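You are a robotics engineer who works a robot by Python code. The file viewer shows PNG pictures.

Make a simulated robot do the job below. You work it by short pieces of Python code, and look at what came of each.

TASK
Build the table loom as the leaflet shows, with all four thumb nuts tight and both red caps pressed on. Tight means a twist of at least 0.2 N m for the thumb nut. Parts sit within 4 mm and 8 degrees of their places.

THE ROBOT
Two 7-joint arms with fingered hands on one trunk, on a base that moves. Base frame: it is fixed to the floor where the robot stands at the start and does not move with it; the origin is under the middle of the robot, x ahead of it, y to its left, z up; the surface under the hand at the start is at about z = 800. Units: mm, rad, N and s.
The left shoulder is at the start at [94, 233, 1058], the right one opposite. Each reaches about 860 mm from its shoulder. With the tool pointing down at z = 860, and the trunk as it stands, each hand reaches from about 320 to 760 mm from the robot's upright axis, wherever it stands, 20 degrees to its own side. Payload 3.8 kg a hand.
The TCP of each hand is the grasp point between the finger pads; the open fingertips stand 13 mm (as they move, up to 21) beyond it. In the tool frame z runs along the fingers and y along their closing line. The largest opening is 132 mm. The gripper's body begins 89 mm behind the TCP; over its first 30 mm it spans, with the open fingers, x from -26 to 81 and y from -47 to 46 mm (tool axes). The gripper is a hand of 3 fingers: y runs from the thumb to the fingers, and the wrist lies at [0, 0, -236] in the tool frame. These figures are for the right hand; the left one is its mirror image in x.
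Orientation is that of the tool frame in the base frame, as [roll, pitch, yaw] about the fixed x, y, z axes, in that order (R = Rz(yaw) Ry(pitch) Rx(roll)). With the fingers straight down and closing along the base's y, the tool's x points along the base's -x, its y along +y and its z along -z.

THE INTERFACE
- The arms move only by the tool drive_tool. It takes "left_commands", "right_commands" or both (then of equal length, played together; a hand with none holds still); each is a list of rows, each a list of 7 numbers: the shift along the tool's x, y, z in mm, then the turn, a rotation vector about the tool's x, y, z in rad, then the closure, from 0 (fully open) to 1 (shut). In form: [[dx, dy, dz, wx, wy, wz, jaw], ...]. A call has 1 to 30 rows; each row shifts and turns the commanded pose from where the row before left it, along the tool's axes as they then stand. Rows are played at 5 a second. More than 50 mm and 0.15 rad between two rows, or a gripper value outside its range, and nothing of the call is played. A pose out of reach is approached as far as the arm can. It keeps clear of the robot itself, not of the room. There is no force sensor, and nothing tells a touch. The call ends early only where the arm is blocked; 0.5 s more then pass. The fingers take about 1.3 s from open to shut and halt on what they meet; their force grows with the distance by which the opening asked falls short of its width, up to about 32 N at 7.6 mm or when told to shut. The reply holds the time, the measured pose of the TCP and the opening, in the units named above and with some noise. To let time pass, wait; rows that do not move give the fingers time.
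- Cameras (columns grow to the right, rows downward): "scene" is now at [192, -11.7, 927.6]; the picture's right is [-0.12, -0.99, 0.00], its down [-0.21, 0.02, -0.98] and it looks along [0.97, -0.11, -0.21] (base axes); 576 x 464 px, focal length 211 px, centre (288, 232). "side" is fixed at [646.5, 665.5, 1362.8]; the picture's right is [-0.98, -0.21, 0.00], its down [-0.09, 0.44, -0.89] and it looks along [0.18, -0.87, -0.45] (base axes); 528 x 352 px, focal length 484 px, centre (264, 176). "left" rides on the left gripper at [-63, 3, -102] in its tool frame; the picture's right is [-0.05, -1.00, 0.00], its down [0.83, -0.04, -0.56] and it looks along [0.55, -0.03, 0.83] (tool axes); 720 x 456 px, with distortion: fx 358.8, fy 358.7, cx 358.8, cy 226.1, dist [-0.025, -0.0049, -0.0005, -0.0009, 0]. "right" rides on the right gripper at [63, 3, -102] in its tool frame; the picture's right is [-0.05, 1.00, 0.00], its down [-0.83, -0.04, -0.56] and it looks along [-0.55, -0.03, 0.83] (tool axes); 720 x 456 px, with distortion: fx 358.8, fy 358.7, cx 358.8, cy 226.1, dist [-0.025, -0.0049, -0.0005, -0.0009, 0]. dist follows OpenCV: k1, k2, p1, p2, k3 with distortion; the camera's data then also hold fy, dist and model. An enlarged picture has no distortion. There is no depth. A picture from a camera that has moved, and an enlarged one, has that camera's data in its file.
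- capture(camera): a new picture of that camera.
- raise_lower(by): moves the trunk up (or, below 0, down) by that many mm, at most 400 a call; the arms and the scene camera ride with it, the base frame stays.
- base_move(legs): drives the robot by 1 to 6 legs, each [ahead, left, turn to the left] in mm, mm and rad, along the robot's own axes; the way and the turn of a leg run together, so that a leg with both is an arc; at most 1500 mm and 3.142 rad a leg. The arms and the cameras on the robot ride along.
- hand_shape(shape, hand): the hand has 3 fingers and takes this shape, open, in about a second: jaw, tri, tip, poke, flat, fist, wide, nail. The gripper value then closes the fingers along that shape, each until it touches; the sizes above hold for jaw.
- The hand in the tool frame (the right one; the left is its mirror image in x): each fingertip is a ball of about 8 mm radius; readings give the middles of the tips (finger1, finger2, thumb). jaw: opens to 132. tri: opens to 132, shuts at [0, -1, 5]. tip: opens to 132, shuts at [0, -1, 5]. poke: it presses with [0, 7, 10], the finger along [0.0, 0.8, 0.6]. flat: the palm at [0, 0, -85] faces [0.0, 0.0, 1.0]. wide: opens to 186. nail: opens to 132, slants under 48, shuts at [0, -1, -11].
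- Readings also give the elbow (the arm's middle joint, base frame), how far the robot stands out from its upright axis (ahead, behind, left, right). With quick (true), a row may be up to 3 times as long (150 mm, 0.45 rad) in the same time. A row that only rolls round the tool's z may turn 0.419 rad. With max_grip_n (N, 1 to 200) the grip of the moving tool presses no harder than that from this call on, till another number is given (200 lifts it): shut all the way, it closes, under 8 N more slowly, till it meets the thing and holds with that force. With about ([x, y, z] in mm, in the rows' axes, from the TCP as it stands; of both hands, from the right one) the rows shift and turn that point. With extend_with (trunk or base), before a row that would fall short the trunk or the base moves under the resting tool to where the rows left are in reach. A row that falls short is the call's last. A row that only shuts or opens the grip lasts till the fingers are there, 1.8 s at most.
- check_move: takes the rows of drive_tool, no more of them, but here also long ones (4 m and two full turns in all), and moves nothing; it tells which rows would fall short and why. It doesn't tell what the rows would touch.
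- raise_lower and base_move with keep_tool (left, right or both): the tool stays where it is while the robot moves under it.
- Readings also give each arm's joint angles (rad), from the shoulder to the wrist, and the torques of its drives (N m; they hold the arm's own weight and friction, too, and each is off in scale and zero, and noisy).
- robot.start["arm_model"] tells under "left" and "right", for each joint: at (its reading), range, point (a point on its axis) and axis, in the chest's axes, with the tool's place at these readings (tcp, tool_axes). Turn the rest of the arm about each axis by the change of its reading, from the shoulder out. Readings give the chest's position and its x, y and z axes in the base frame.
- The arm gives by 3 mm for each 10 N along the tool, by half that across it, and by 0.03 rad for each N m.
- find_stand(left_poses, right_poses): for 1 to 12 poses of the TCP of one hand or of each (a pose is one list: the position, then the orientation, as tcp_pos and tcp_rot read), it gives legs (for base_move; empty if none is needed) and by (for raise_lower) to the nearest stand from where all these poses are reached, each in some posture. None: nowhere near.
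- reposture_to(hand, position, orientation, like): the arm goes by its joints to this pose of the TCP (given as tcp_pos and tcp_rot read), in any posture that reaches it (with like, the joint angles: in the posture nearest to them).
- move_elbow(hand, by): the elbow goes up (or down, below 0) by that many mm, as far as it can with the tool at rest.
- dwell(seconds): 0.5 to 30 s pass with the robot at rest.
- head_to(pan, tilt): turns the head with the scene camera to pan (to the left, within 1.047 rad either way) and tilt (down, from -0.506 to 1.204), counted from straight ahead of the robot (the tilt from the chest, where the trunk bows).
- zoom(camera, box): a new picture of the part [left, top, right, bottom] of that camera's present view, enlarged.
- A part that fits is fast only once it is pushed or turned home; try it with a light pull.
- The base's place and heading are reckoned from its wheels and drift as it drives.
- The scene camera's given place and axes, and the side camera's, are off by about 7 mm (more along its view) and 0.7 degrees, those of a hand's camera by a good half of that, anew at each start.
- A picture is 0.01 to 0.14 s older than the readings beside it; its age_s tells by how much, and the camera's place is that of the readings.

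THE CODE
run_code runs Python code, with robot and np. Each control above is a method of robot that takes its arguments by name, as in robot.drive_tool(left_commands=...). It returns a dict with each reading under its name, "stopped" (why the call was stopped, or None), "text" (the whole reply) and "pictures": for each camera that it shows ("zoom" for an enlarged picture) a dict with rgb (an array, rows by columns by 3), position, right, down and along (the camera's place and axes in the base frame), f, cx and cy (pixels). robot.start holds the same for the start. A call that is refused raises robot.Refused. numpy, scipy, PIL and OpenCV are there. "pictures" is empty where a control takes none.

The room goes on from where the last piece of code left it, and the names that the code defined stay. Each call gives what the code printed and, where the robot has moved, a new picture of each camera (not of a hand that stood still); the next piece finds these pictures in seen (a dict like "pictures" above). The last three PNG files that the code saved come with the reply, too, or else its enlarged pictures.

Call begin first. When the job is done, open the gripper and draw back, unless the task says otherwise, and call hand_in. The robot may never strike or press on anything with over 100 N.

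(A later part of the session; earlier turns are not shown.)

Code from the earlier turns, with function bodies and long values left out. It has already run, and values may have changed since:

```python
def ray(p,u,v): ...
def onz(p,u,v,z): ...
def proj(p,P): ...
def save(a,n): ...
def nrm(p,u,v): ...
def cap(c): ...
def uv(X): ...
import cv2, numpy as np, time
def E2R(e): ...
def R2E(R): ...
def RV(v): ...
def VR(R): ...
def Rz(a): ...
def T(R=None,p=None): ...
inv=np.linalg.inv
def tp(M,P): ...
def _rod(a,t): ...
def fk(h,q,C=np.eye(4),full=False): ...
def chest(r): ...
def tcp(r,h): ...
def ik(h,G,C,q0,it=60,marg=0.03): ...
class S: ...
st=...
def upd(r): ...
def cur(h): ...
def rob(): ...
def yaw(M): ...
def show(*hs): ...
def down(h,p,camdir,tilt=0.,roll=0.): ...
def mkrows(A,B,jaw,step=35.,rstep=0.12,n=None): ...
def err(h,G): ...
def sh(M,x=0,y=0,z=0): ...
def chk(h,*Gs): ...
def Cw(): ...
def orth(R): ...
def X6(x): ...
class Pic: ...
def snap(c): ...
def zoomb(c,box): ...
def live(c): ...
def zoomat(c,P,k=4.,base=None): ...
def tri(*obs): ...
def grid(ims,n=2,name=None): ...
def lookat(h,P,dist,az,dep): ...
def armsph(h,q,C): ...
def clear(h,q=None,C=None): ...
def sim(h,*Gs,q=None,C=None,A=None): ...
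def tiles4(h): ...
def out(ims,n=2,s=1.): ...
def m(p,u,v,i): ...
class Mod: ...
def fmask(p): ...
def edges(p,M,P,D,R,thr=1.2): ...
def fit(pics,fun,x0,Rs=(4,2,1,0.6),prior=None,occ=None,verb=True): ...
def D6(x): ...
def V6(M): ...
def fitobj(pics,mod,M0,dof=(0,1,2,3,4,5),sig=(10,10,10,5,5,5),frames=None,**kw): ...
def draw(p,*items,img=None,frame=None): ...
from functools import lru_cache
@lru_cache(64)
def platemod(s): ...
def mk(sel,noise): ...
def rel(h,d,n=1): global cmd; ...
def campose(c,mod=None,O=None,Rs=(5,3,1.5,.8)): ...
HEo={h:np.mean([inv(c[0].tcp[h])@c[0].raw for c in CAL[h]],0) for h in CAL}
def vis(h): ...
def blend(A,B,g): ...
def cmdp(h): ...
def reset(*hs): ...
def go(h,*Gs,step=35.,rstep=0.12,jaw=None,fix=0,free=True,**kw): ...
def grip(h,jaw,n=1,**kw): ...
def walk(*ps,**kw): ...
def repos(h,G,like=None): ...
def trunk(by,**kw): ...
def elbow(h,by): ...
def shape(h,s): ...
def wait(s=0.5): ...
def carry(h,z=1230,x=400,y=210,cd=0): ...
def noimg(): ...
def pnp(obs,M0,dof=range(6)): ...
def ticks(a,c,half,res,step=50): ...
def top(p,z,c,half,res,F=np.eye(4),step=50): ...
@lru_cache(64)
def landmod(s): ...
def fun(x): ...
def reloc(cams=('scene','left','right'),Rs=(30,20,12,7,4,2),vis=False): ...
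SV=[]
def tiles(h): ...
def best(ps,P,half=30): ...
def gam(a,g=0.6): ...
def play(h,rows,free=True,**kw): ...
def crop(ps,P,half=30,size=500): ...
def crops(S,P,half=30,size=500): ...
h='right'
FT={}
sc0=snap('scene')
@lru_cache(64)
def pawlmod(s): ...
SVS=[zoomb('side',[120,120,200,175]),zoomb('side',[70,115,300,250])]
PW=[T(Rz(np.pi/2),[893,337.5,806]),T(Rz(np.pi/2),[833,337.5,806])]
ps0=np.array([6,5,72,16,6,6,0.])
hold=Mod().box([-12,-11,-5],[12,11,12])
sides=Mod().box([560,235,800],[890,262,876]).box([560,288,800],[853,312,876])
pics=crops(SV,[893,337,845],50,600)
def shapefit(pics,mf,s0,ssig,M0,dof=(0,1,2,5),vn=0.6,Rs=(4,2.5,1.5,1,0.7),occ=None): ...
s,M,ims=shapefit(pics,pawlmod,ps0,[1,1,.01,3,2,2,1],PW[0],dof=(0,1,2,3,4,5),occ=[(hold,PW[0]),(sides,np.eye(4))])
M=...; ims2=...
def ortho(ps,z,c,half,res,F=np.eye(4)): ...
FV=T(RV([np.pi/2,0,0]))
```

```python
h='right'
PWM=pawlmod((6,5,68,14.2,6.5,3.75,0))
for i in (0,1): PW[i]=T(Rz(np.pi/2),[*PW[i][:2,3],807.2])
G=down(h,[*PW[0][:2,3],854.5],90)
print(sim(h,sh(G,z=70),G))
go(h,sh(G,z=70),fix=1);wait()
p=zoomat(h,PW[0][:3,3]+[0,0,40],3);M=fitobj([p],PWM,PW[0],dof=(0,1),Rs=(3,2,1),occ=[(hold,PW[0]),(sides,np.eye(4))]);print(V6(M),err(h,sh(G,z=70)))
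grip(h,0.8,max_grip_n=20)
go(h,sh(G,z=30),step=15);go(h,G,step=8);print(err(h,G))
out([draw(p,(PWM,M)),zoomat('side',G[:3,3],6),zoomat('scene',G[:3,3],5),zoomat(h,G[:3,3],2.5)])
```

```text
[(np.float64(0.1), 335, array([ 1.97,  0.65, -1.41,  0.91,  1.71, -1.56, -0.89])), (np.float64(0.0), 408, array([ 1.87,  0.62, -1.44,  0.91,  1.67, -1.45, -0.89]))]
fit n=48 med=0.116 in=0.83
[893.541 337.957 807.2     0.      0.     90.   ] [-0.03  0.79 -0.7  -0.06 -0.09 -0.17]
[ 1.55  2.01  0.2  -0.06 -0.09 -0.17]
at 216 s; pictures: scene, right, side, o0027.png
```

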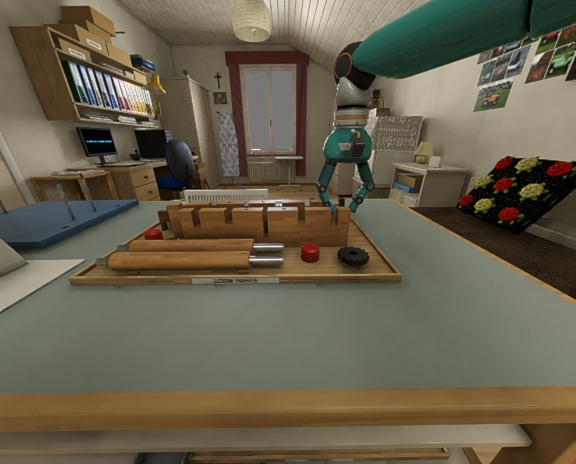

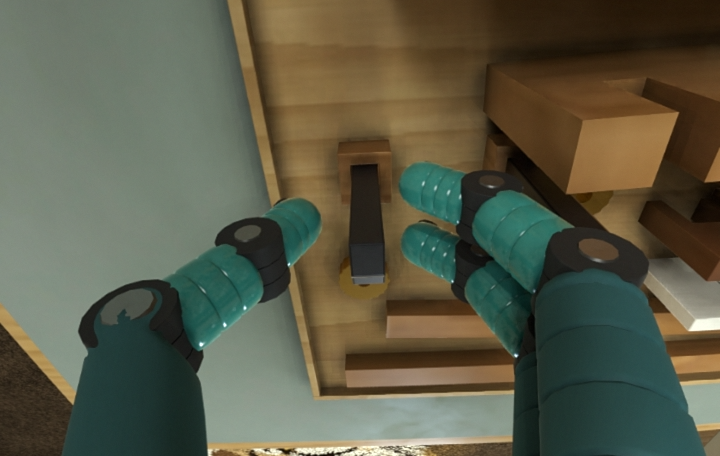

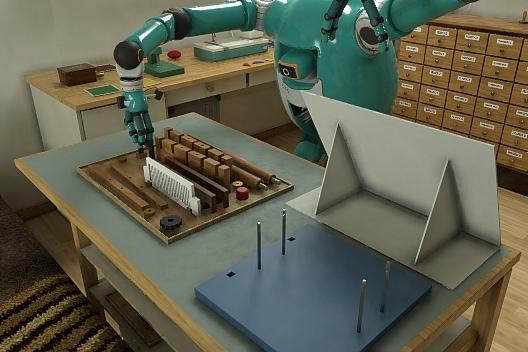

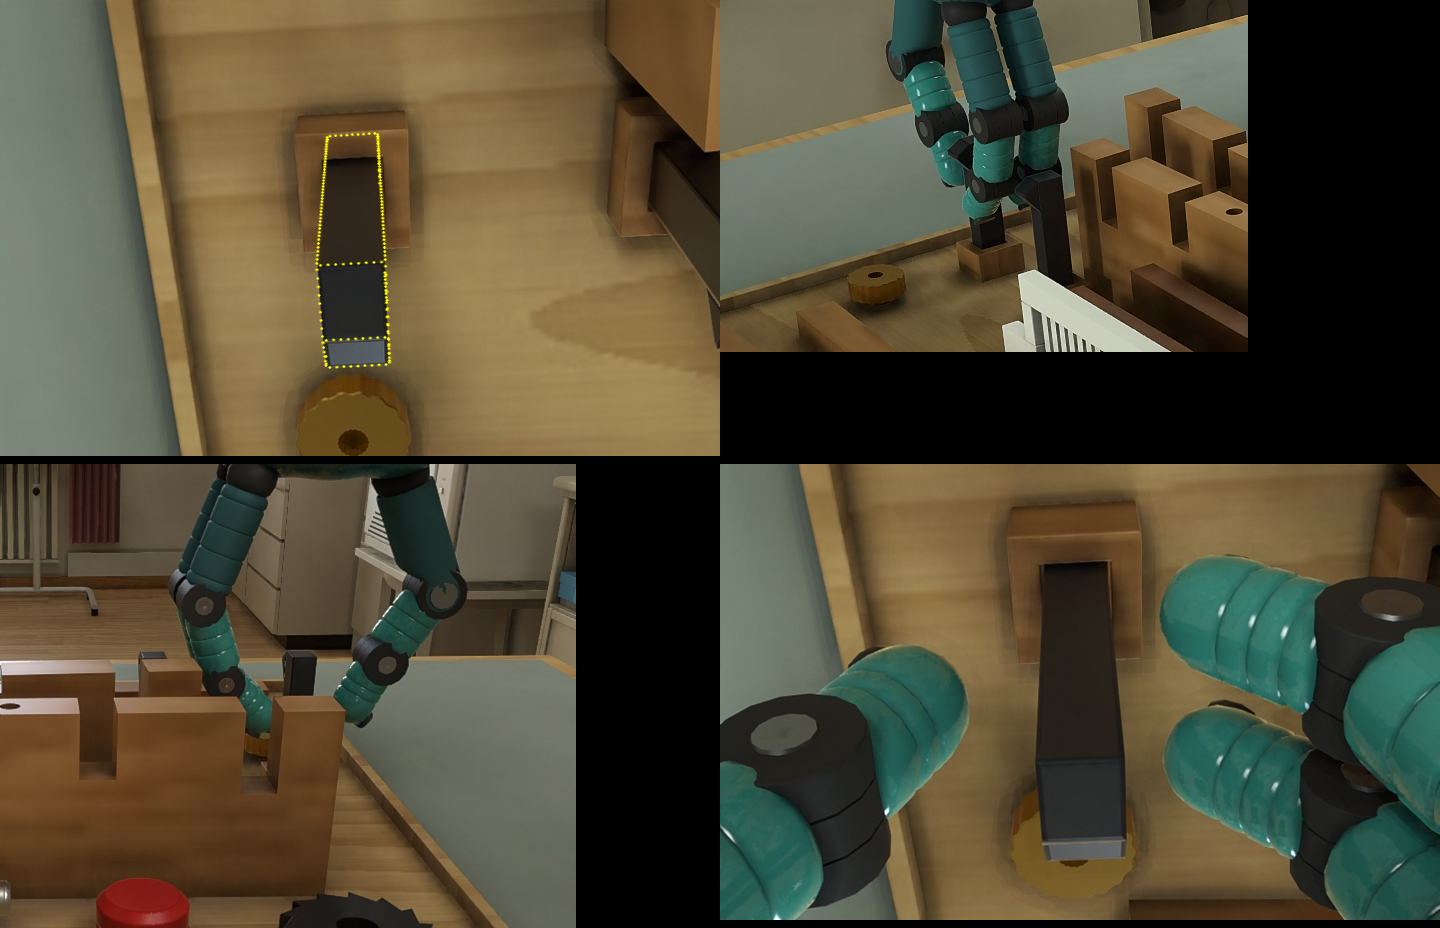

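```python
def HC(h): return HEo[h]@st.CC[h]
def handvis(h,p): return p.pose()@inv(HC(h))     # hand pose consistent with that picture's camera pose
def center(h,mod,O,G,dof=(0,1),k=2.5,occ=None,tol=0.7,n=3,Rs=(3,2,1),axes=(0,1)):
    """move so that hand sits at G relative to object O, by own camera"""
    for i in range(n):
        wait();p=zoomat(h,G[:3,3],k);M=fitobj([p],mod,O,dof=dof,Rs=Rs,occ=occ,verb=False)
        H=O@inv(M)@handvis(h,p);d=G[:3,3]-H[:3,3];print('  off',(-d).round(2),'n=%d med=%.2f in=%.2f'%st.q)
        d[[a for a in range(3) if a not in axes]]=0
        if np.abs(d).max()<tol or i==n-1: break
        go(h,sh(cmdp(h),*d),free=False)
    return draw(p,(mod,M))
im=center(h,PWM,PW[0],G,occ=[(hold,PW[0])])
print(grip(h,1.0,max_grip_n=20),st.r['right_fingertips']);wait();print(st.r['right_gripper_width'],st.r['right_fingertips'],err(h,G))
a=zoomat(h,G[:3,3],2.5)
go(h,sh(cmdp(h),z=20),step=5,free=False);go(h,sh(cmdp(h),z=90),step=20);wait();print(st.r['right_gripper_width'],st.r['right_fingertips'])
P=tp(cur(h),[0,0,20])
out([im,a,zoomat('side',P,6),zoomat('scene',P,6),zoomat(h,P,2.5)],3)
```

```text
off [ 2.1   1.66 -0.78] n=43 med=0.16 in=0.98
  off [-0.25  0.3  -1.54] n=43 med=0.19 in=0.98
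3.3 [[11.1, -0.8, 2.4], [-12.2, 10.4, 5.2], [0.3, -8.9, 3.7]]
1.9 [[11.1, -0.8, 2.4], [-12.4, 10.3, 5.7], [0.3, -8.9, 3.7]] [ 0.8   0.04 -1.4  -0.    0.26  0.12]
0.0 [[11.9, 0.1, 2.4], [-11.2, -0.1, 2.6], [0.4, -4.0, 2.3]]
at 224 s; pictures: scene, right, side, o0028.png
```

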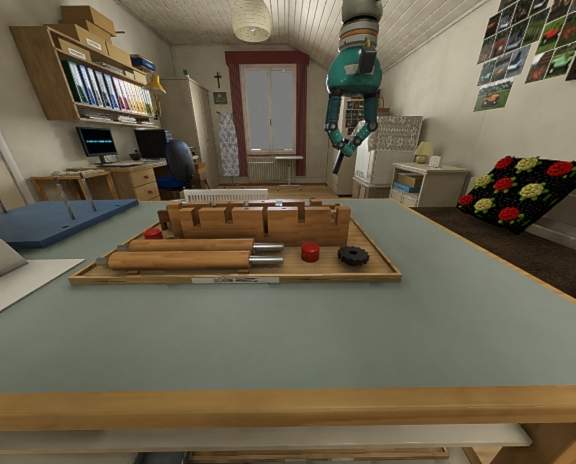

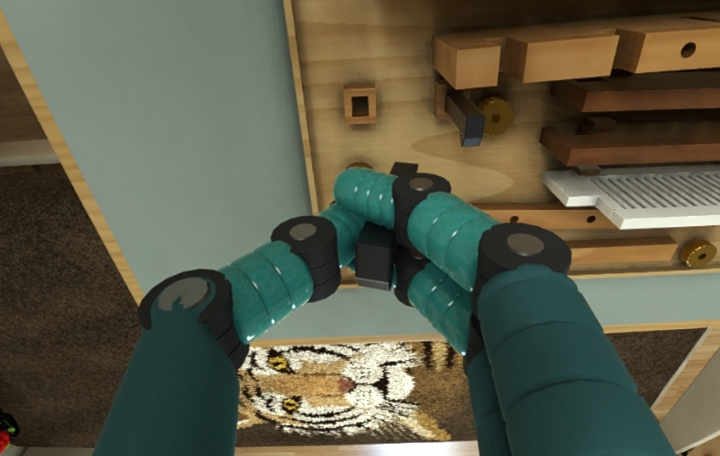

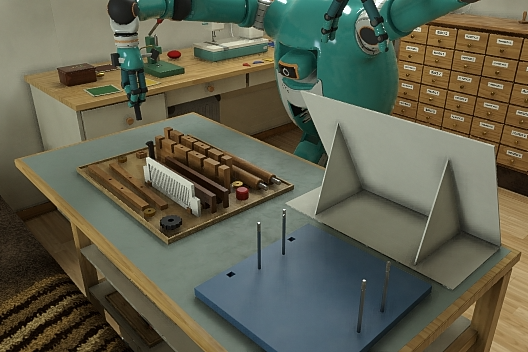

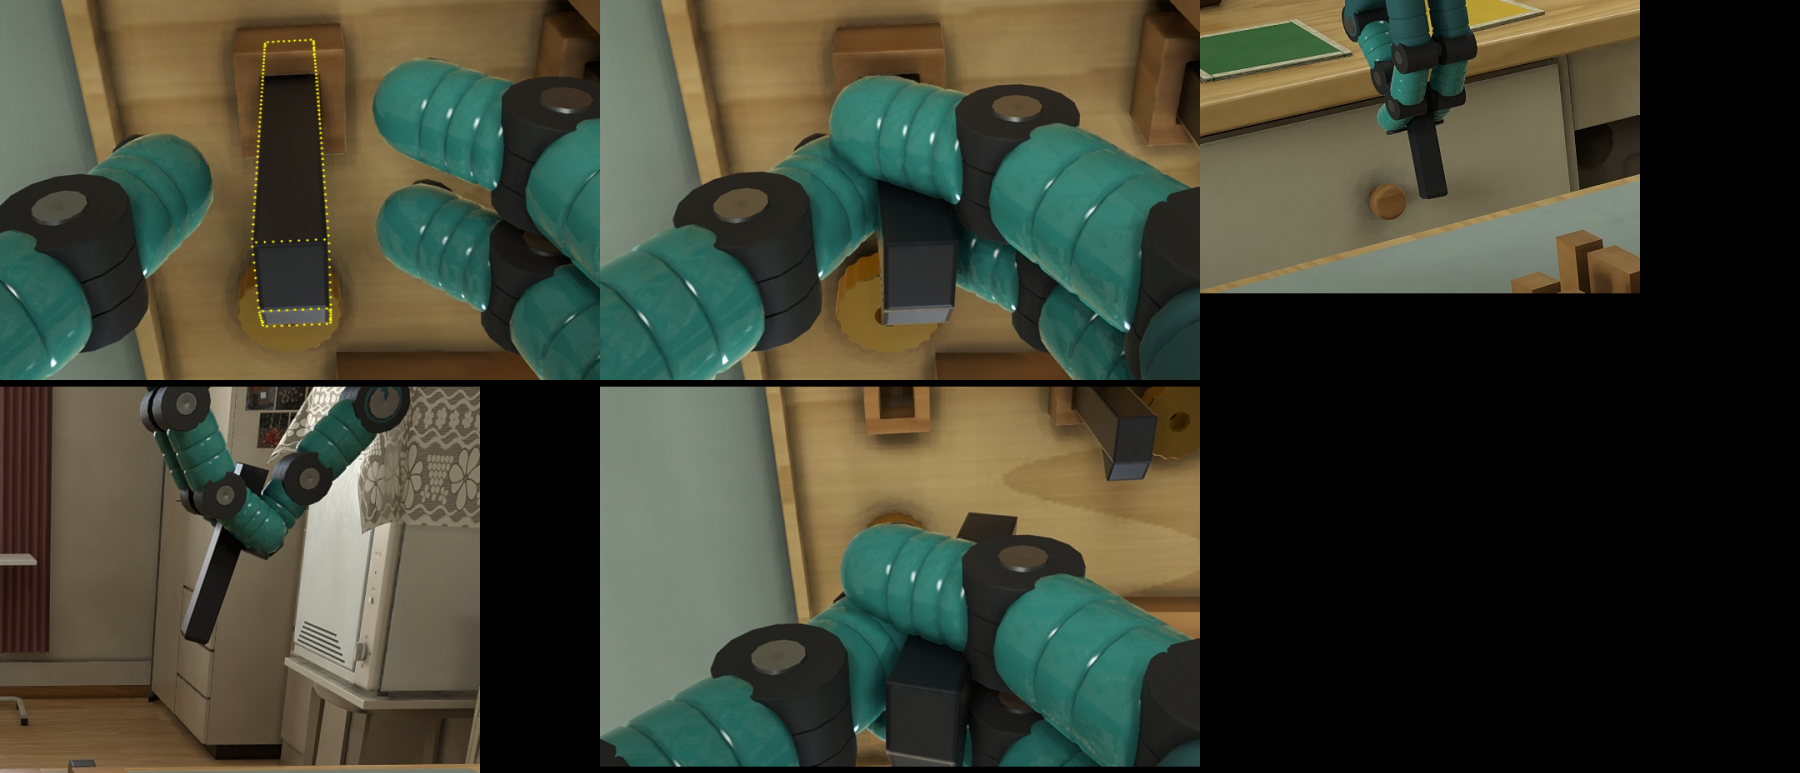

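```python
h='right'
go(h,down(h,[880,200,965],90),down(h,[860,60,965],90),down(h,[860,60,880],90),step=20);wait()
sc0=snap('scene')
def obs(h,cams=('scene',),k=6,z=15):
    P=tp(cur(h),[0,0,z]);return [zoomat(c,P,k if c in('scene','side') else 2.5) for c in cams]
A1=obs(h,('scene','right'),4)
# shake
j=st.jaw[h]
play(h,[[0,25,0,0,0,0,j],[0,-25,0,0,0,0,j]]*2+[[25,0,0,0,0,0,j],[-25,0,0,0,0,0,j]]*2+[[0,0,-25,0,0,0,j],[0,0,25,0,0,0,j]]*2);wait()
A2=obs(h,('scene','right'),4)
go(h,down(h,[860,60,880],170));wait();A3=obs(h,('scene','right'),4)
out([A1[0],A2[0],A3[0],A1[1],A2[1],A3[1]],3);print(st.r['right_fingertips'])
```

```text
[[11.7, -0.7, 2.6], [-11.4, -0.4, 3.2], [0.4, -4.0, 2.3]]
at 235 s; pictures: scene, right, side, o0029.png
```

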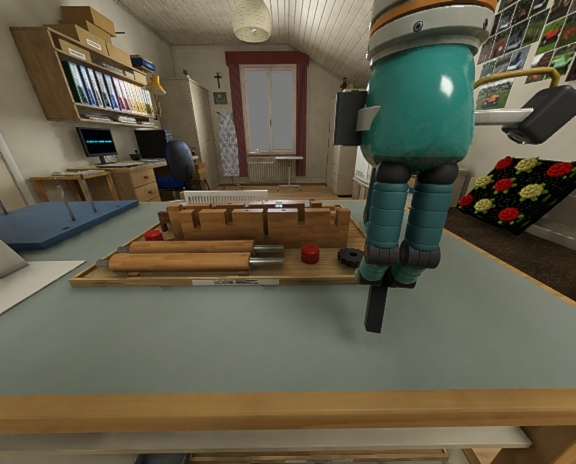

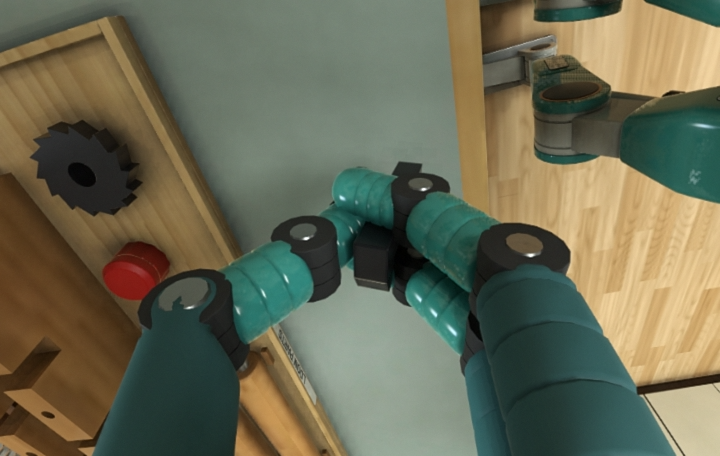

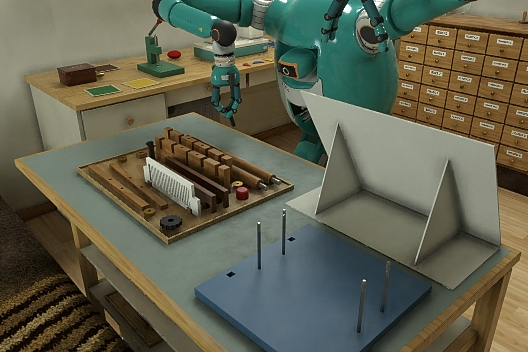

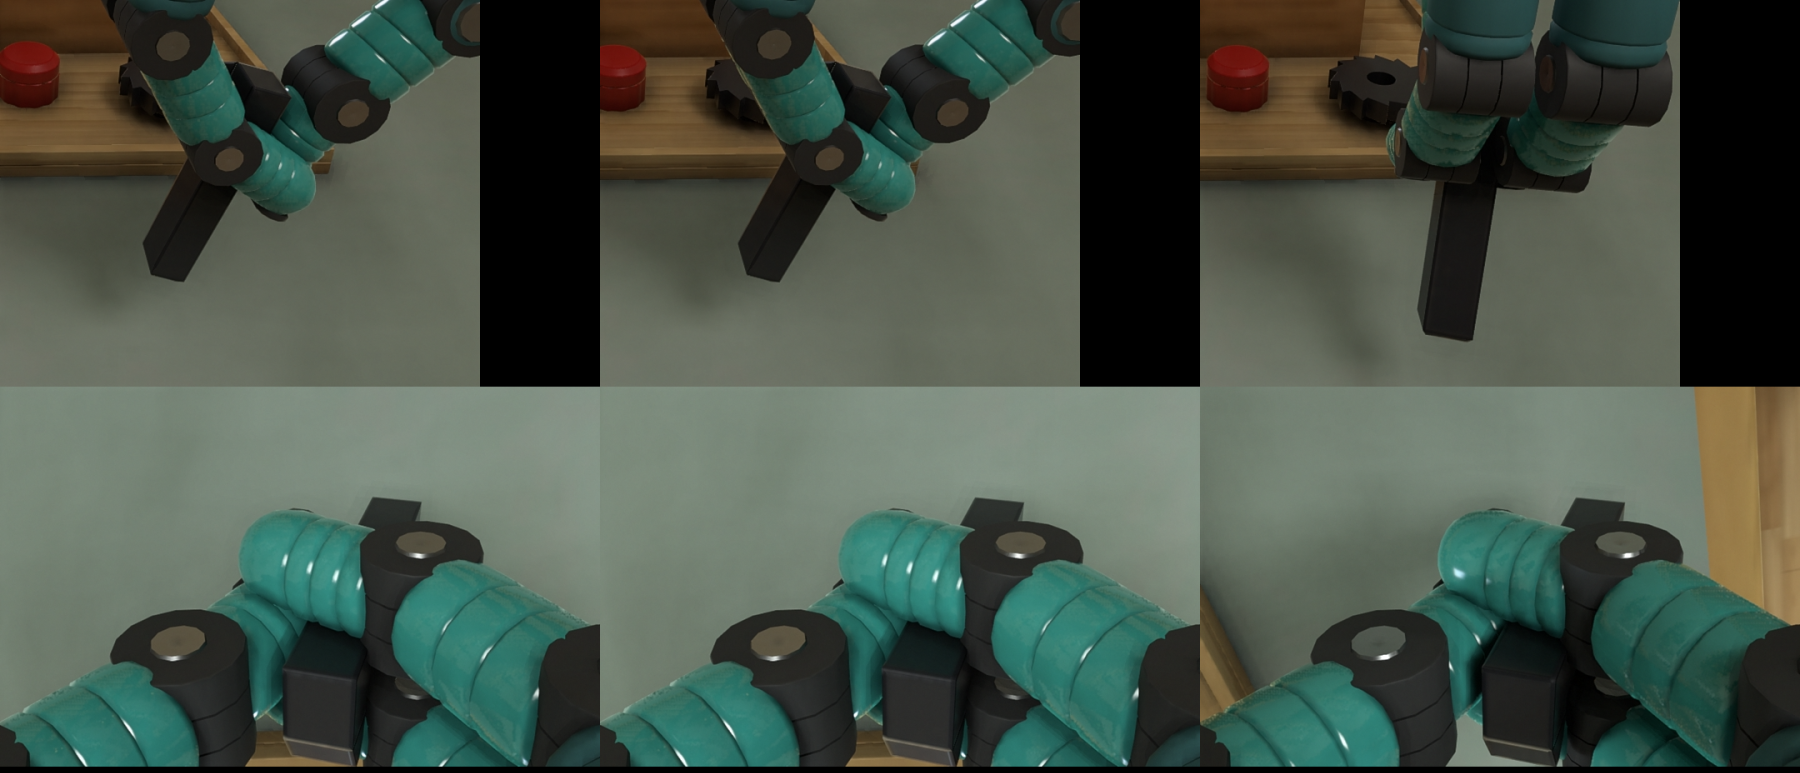

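```python
go('right',down('right',[900,60,1050],90),down('right',[1040,100,1080],90))
go('left',carry('left',1170,420,260));print(clear('left'))
walk((1000,-305,90));reloc(Rs=(12,7,4,2));show()
h='left'
G=down(h,[PW[1][0,3],PW[1][1,3]+2.7,874.5],90)
print(sim(h,sh(G,z=100,y=-40),sh(G,z=55),G))
go(h,sh(G,z=100,y=-40),sh(G,z=55),fix=1);wait()
p=zoomat(h,PW[1][:3,3]+[0,0,40],3);M=fitobj([p],PWM,PW[1],dof=(0,1),Rs=(4,3,2,1),occ=[(hold,PW[1]),(sides,np.eye(4))]);print(V6(M),V6(PW[1]))
out(draw(p,(PWM,M)))
```

```text
88.17014698626951
reloc dx 0.7 dy -2.8 da -0.19 n=485 med=0.96 in=0.26
robot [1001. -304.] 89.8 chest z 1119.9 out [468.0, 280.0, 537.0, 563.0] t 243.2
left [ 738.9  114.2 1170.6] x [0.001 1.    0.002] z [ 0.002  0.002 -1.   ] w 131.8 q [ 2.74  1.46 -1.81  1.77  2.21 -1.79 -0.73] elb [ 541.  -94. 1322.]
right [1261.8  101.3 1083.2] x [-0.002 -1.    -0.003] z [ 0.001  0.003 -1.   ] w 0.0 q [ 2.15  1.54 -1.26  2.02  2.04 -1.76 -0.55] elb [1495.  -75. 1251.]
[(np.float64(0.1), 234, array([ 2.27,  0.9 , -1.88,  1.23,  2.09, -1.38, -0.9 ])), (np.float64(0.0), 229, array([ 2.15,  0.77, -1.88,  0.98,  2.09, -1.36, -1.02])), (np.float64(0.1), 216, array([ 2.07,  0.74, -1.9 ,  0.99,  2.06, -1.27, -1.01]))]
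fit n=44 med=0.111 in=0.89
[831.471 339.076 807.2     0.      0.     90.   ] [832.218 337.597 807.2     0.      0.     90.   ]
at 247 s; pictures: scene, right, left, side, o0030.png, o0031.png
```

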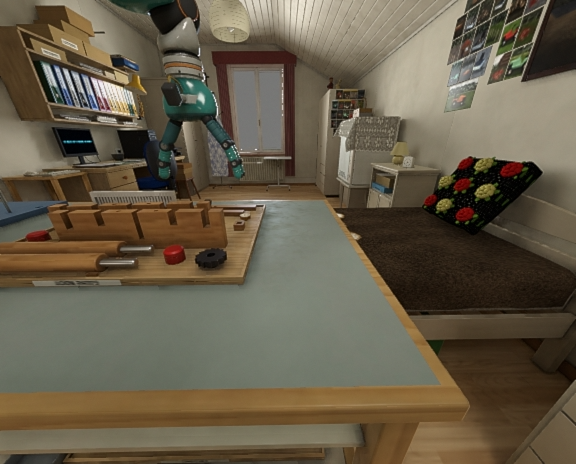

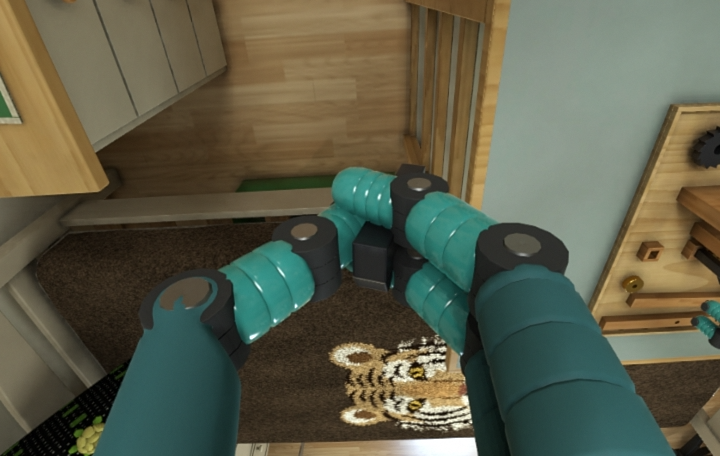

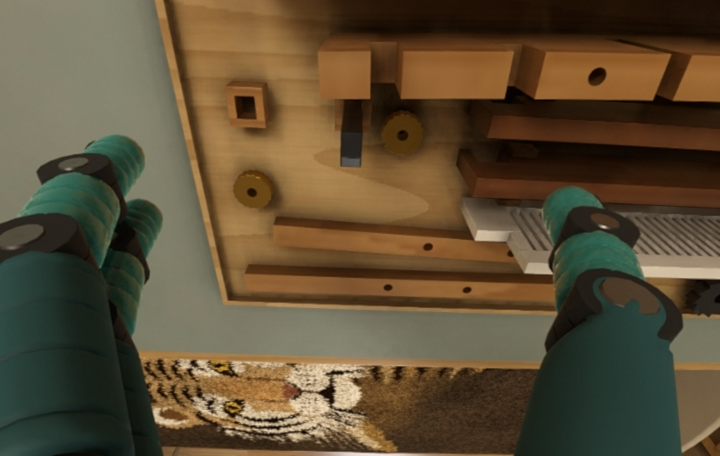

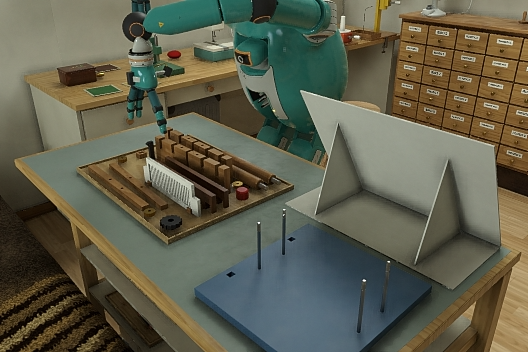

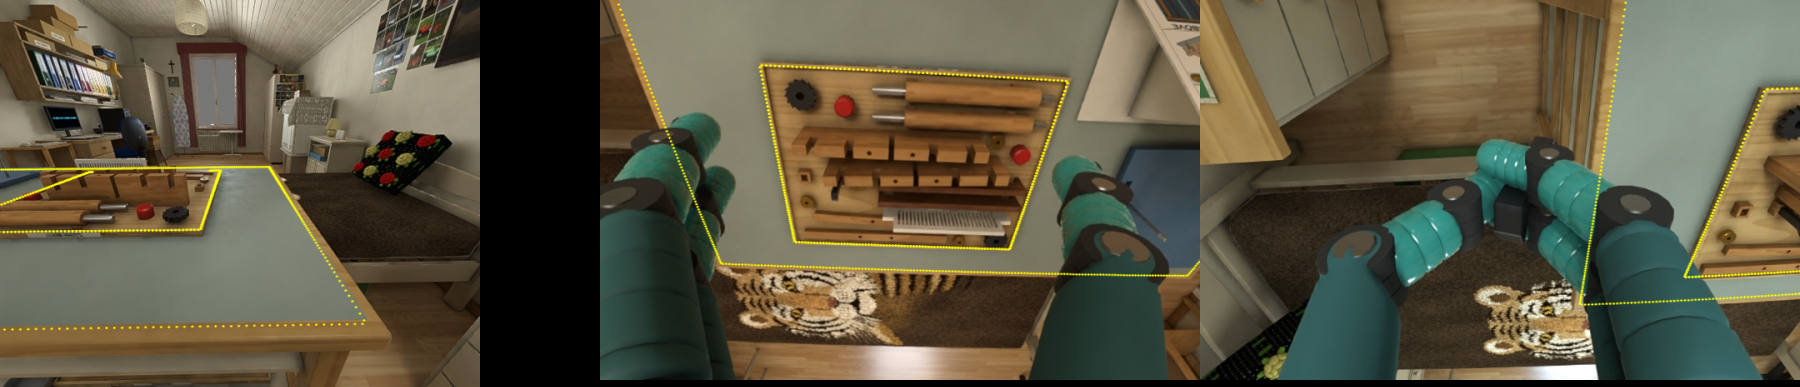

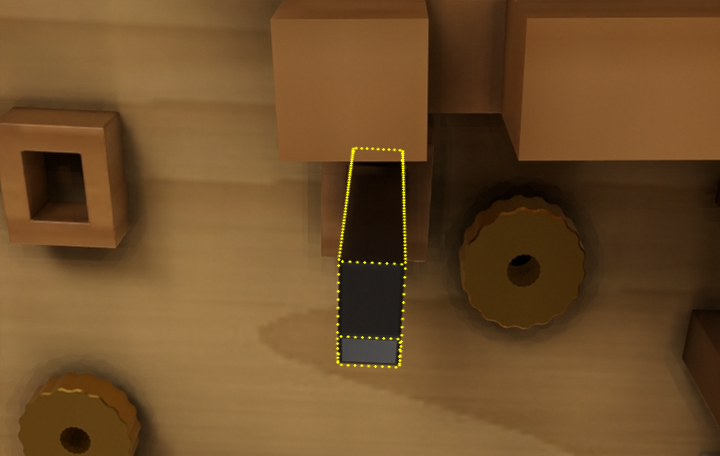

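```python
print('bench corner',snap('right').onz(105,188,760))
h='left'
grip(h,0.8,max_grip_n=15)
go(h,sh(G,z=20,y=1),step=15);go(h,sh(G,y=1),step=8)
im=center(h,PWM,PW[1],G,occ=[(hold,PW[1]),(sides,np.eye(4))],axes=(0,1,2),n=4)
print(grip(h,1.0),st.r['left_fingertips']);wait();print(st.r['left_gripper_width'],st.r['left_fingertips'],err(h,G))
out([im,zoomat(h,G[:3,3],2.5),zoomat('side',G[:3,3],6),zoomat('scene',G[:3,3],6)])
```

```text
bench corner [1613.125  240.146  760.   ]
  off [0.95 0.39 0.18] n=35 med=0.15 in=0.97
  off [-0.57  0.94 -0.5 ] n=35 med=0.24 in=0.91
  off [0.39 0.21 0.79] n=35 med=0.15 in=0.97
  off [-0.59 -0.94  0.03] n=35 med=0.14 in=0.97
3.8 [[-11.9, 8.0, 5.2], [11.7, 10.2, 5.2], [-0.9, -12.0, 3.5]]
4.4 [[-12.3, 5.9, 4.2], [11.7, 10.2, 5.2], [-0.5, -10.8, 3.3]] [-1.87  0.7  -0.6   0.11 -0.09 -0.18]
at 257 s; pictures: scene, left, side, o0032.png
```

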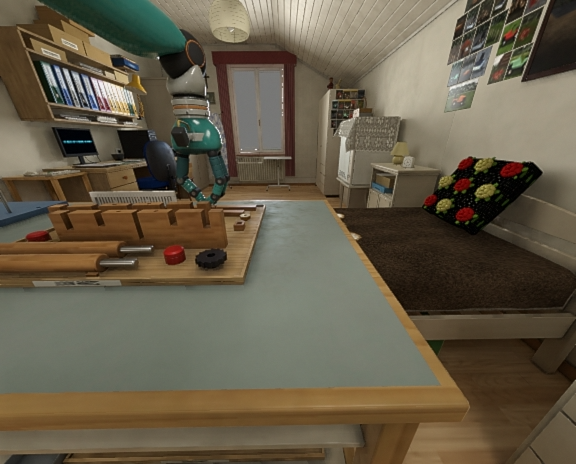

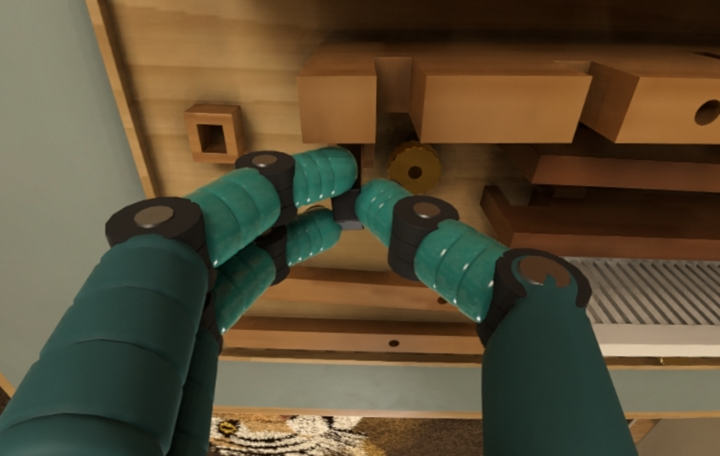

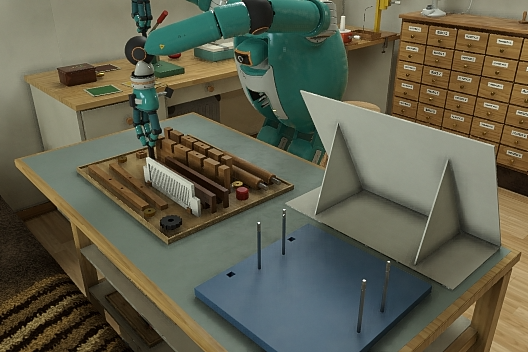

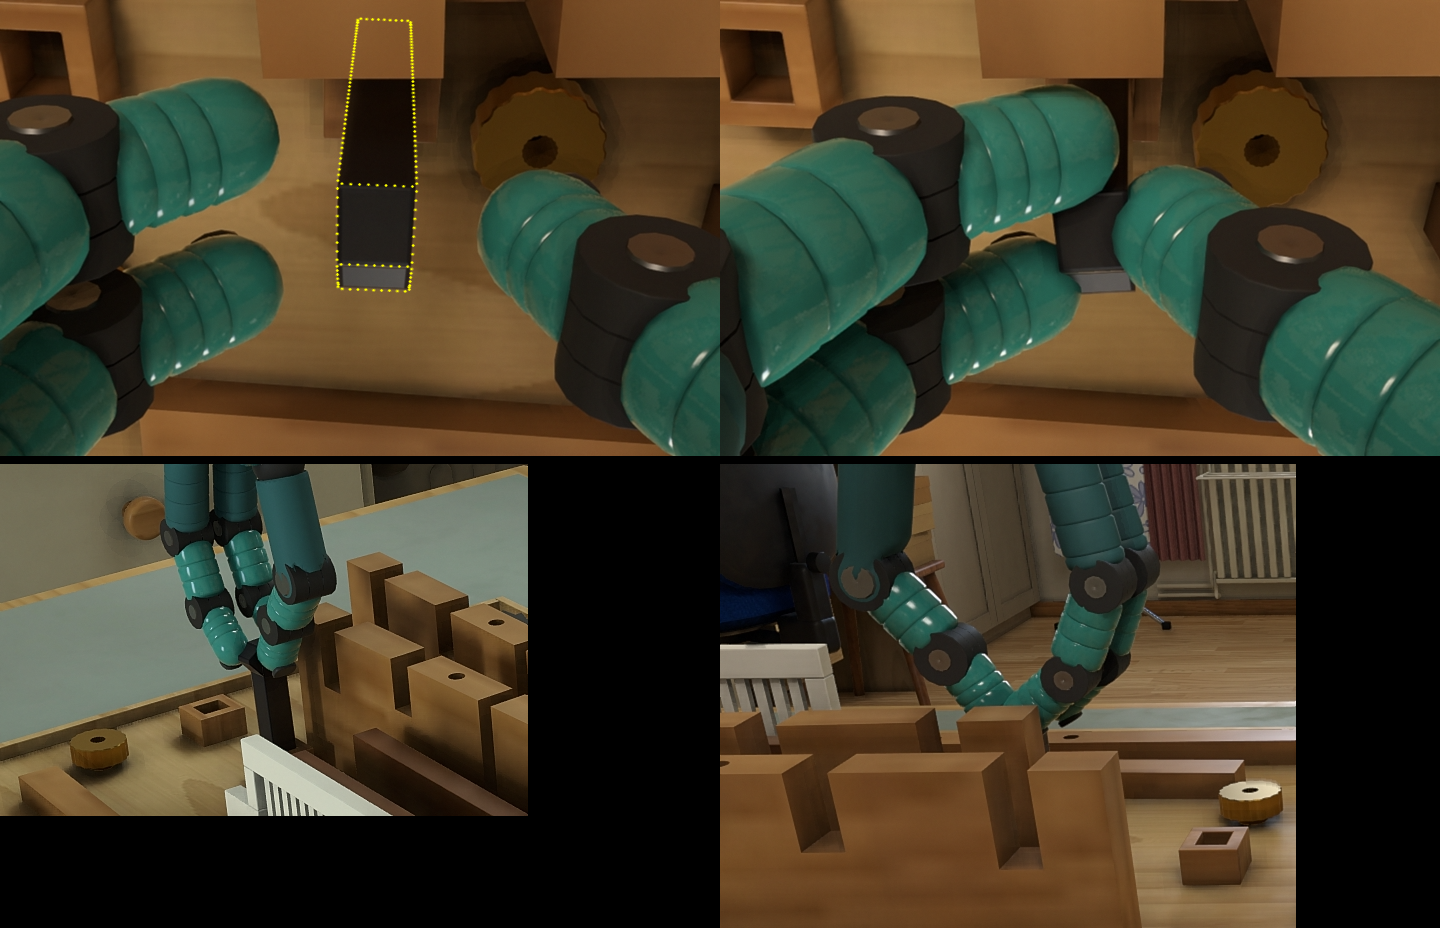

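```python
def drawtips(h,p,r=8,img=None,own=True):
    a=(p.rgb if img is None else img).copy();M=inv(HC(h)) if own else inv(p.pose())@p.hand(h)
    for t in p.tips[h]:
        c=tp(M,t);z=c/np.linalg.norm(c);x=np.cross(z,[0,1,0]);x/=np.linalg.norm(x);y=np.cross(z,x);th=np.linspace(0,2*np.pi,40)[:,None]
        for u,v in p.pc(c+r*(x*np.cos(th)+y*np.sin(th))): cv2.circle(a,(int(u*16),int(v*16)),14,(255,60,60),-1,cv2.LINE_AA,4)
    return a
print(grip('left',0.8));wait();print(st.r['left_fingertips'])
pl=zoomat('left',tp(cur('left'),[0,0,5]),3);pr_=zoomat('right',tp(cur('right'),[0,0,5]),3)
M=fitobj([pl],PWM,PW[1],dof=(0,1,5),Rs=(3,2,1),occ=[(hold,PW[1]),(sides,np.eye(4))]);print(V6(inv(handvis('left',pl))@M))
out([drawtips('left',pl,img=draw(pl,(PWM,M))),drawtips('right',pr_)])
```

```text
26.2
[[-12.0, 20.9, 5.0], [11.8, 20.7, 5.0], [0.7, -22.0, 3.1]]
fit n=36 med=0.128 in=1.00
[ -2.102   0.34   67.323 179.921  -4.846   0.098]
at 259 s; pictures: scene, left, side, o0033.png
```

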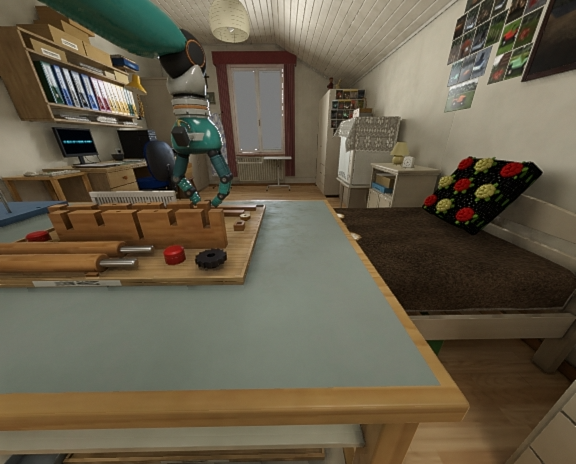

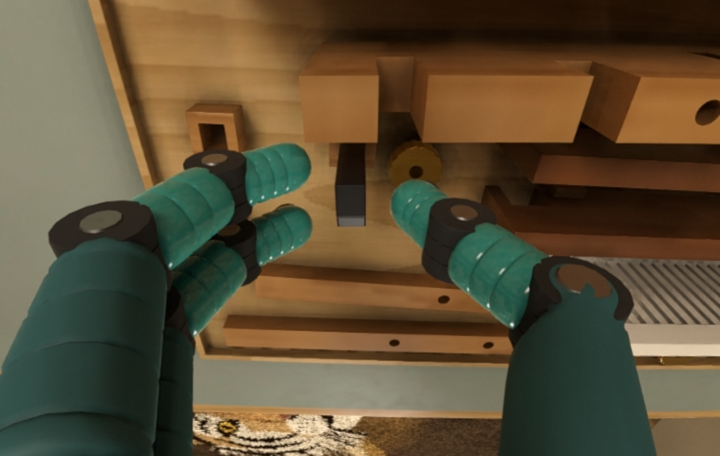

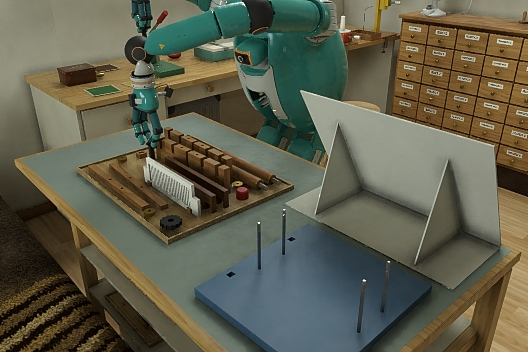

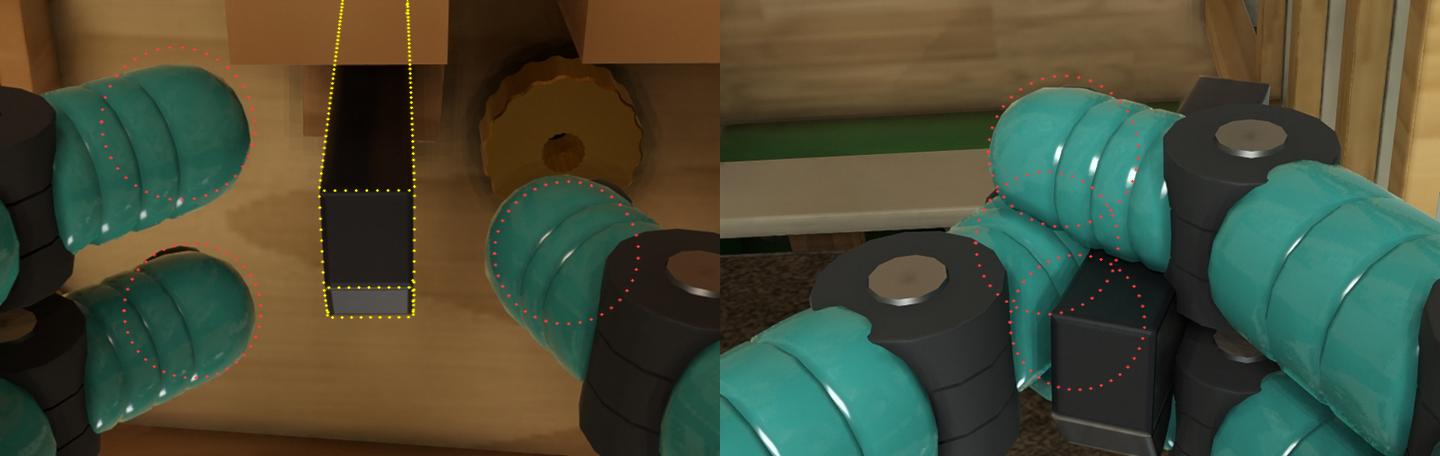

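```python
h='left'
G=down(h,[PW[1][0,3],PW[1][1,3]+4.0,874.0],90)
im=center(h,PWM,PW[1],G,occ=[(hold,PW[1]),(sides,np.eye(4))],axes=(0,1,2),n=6,tol=0.65)
print(grip(h,1.0,max_grip_n=7),st.r['left_fingertips'])
for i in range(2): wait(1);print(st.r['left_gripper_width'],st.r['left_fingertips'])
out([im,zoomat(h,G[:3,3],2.5)])
```

```text
off [-0.52 -1.93  0.42] n=35 med=0.15 in=0.86
  off [ 0.44 -0.97  0.38] n=35 med=0.14 in=0.91
  off [ 0.49  0.85 -0.48] n=35 med=0.13 in=0.91
  off [-0.54  0.12  0.24] n=35 med=0.12 in=0.83
7.7 [[-11.9, 10.8, 5.4], [12.6, 8.4, 4.7], [0.2, -12.7, 3.3]]
6.7 [[-12.2, 11.6, 5.0], [11.8, 10.1, 5.4], [-0.7, -12.2, 3.6]]
6.7 [[-12.2, 11.6, 5.0], [11.8, 10.1, 5.4], [-0.7, -12.2, 3.6]]
at 266 s; pictures: scene, left, side, o0034.png
```

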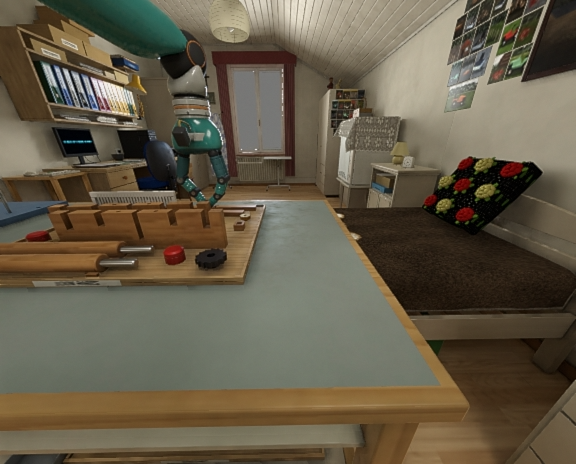

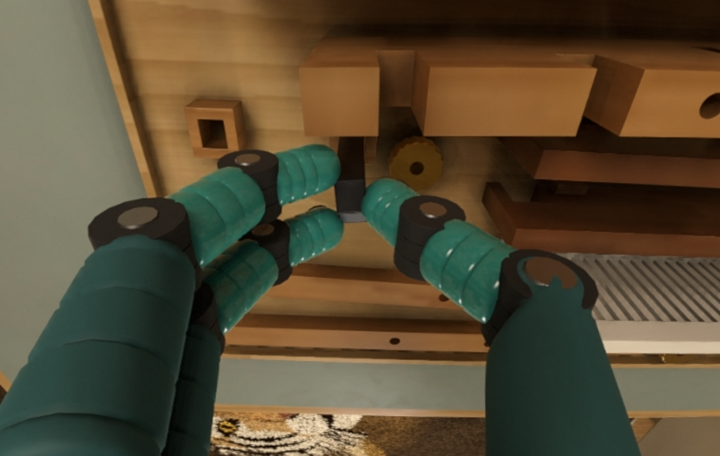

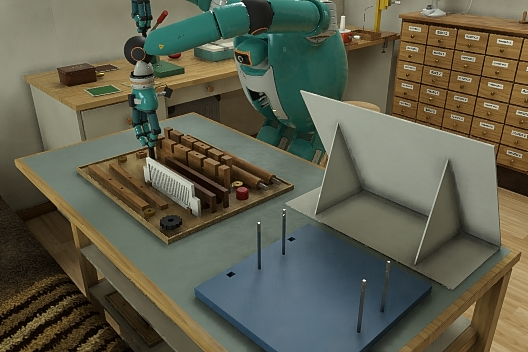

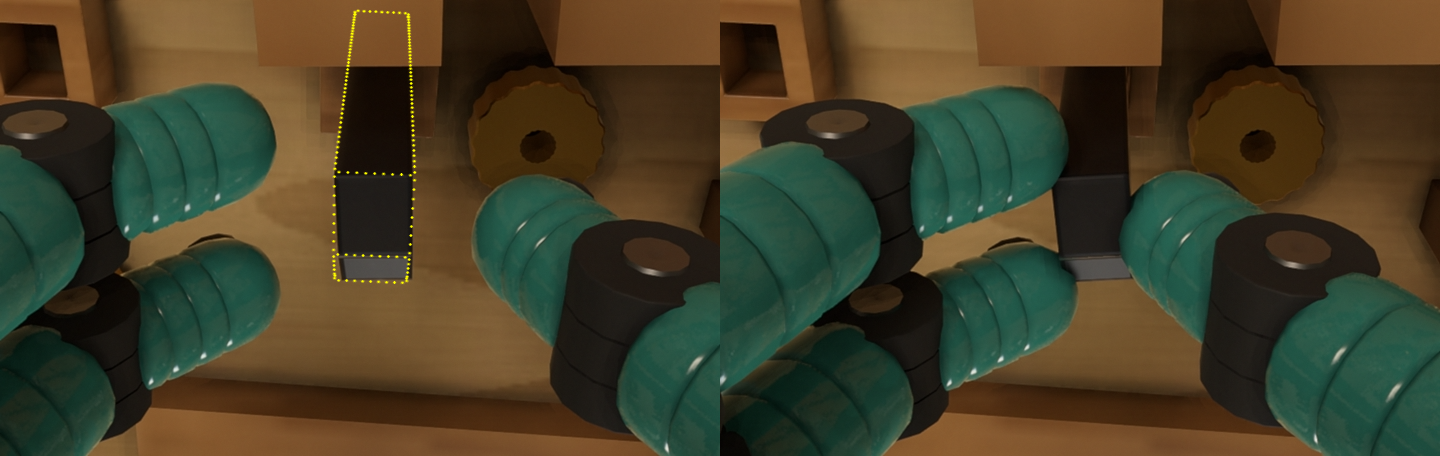

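```python
h='left'
go(h,sh(cmdp(h),z=18),step=4,free=False);wait();print(st.r['left_gripper_width'],st.r['left_fingertips']);B0=obs(h,(h,))
go(h,sh(cmdp(h),z=80),step=20);print(st.r['left_gripper_width'],st.r['left_fingertips'])
go(h,down(h,[900,70,972],90),down(h,[900,70,890],90),step=20);wait()
A1=obs(h,('scene',h),3.5,30)
j=st.jaw[h]
play(h,[[0,20,0,0,0,0,j],[0,-20,0,0,0,0,j]]*2+[[20,0,0,0,0,0,j],[-20,0,0,0,0,0,j]]*2+[[0,0,-20,0,0,0,j],[0,0,20,0,0,0,j]]*2);wait(5)
A2=obs(h,('scene',h),3.5,30);print(st.r['left_gripper_width'],st.r['left_fingertips'])
out([B0[0],A1[1],A2[1],A1[0],A2[0]],3)
```

```text
6.9 [[-12.5, 10.7, 4.7], [11.8, 10.1, 5.4], [-0.7, -12.2, 3.6]]
6.9 [[-12.5, 10.7, 4.7], [11.8, 10.1, 5.4], [-0.7, -12.2, 3.6]]
6.5 [[-12.5, 10.7, 4.7], [12.6, 9.0, 5.0], [-0.7, -12.2, 3.6]]
at 282 s; pictures: scene, left, side, o0035.png
```

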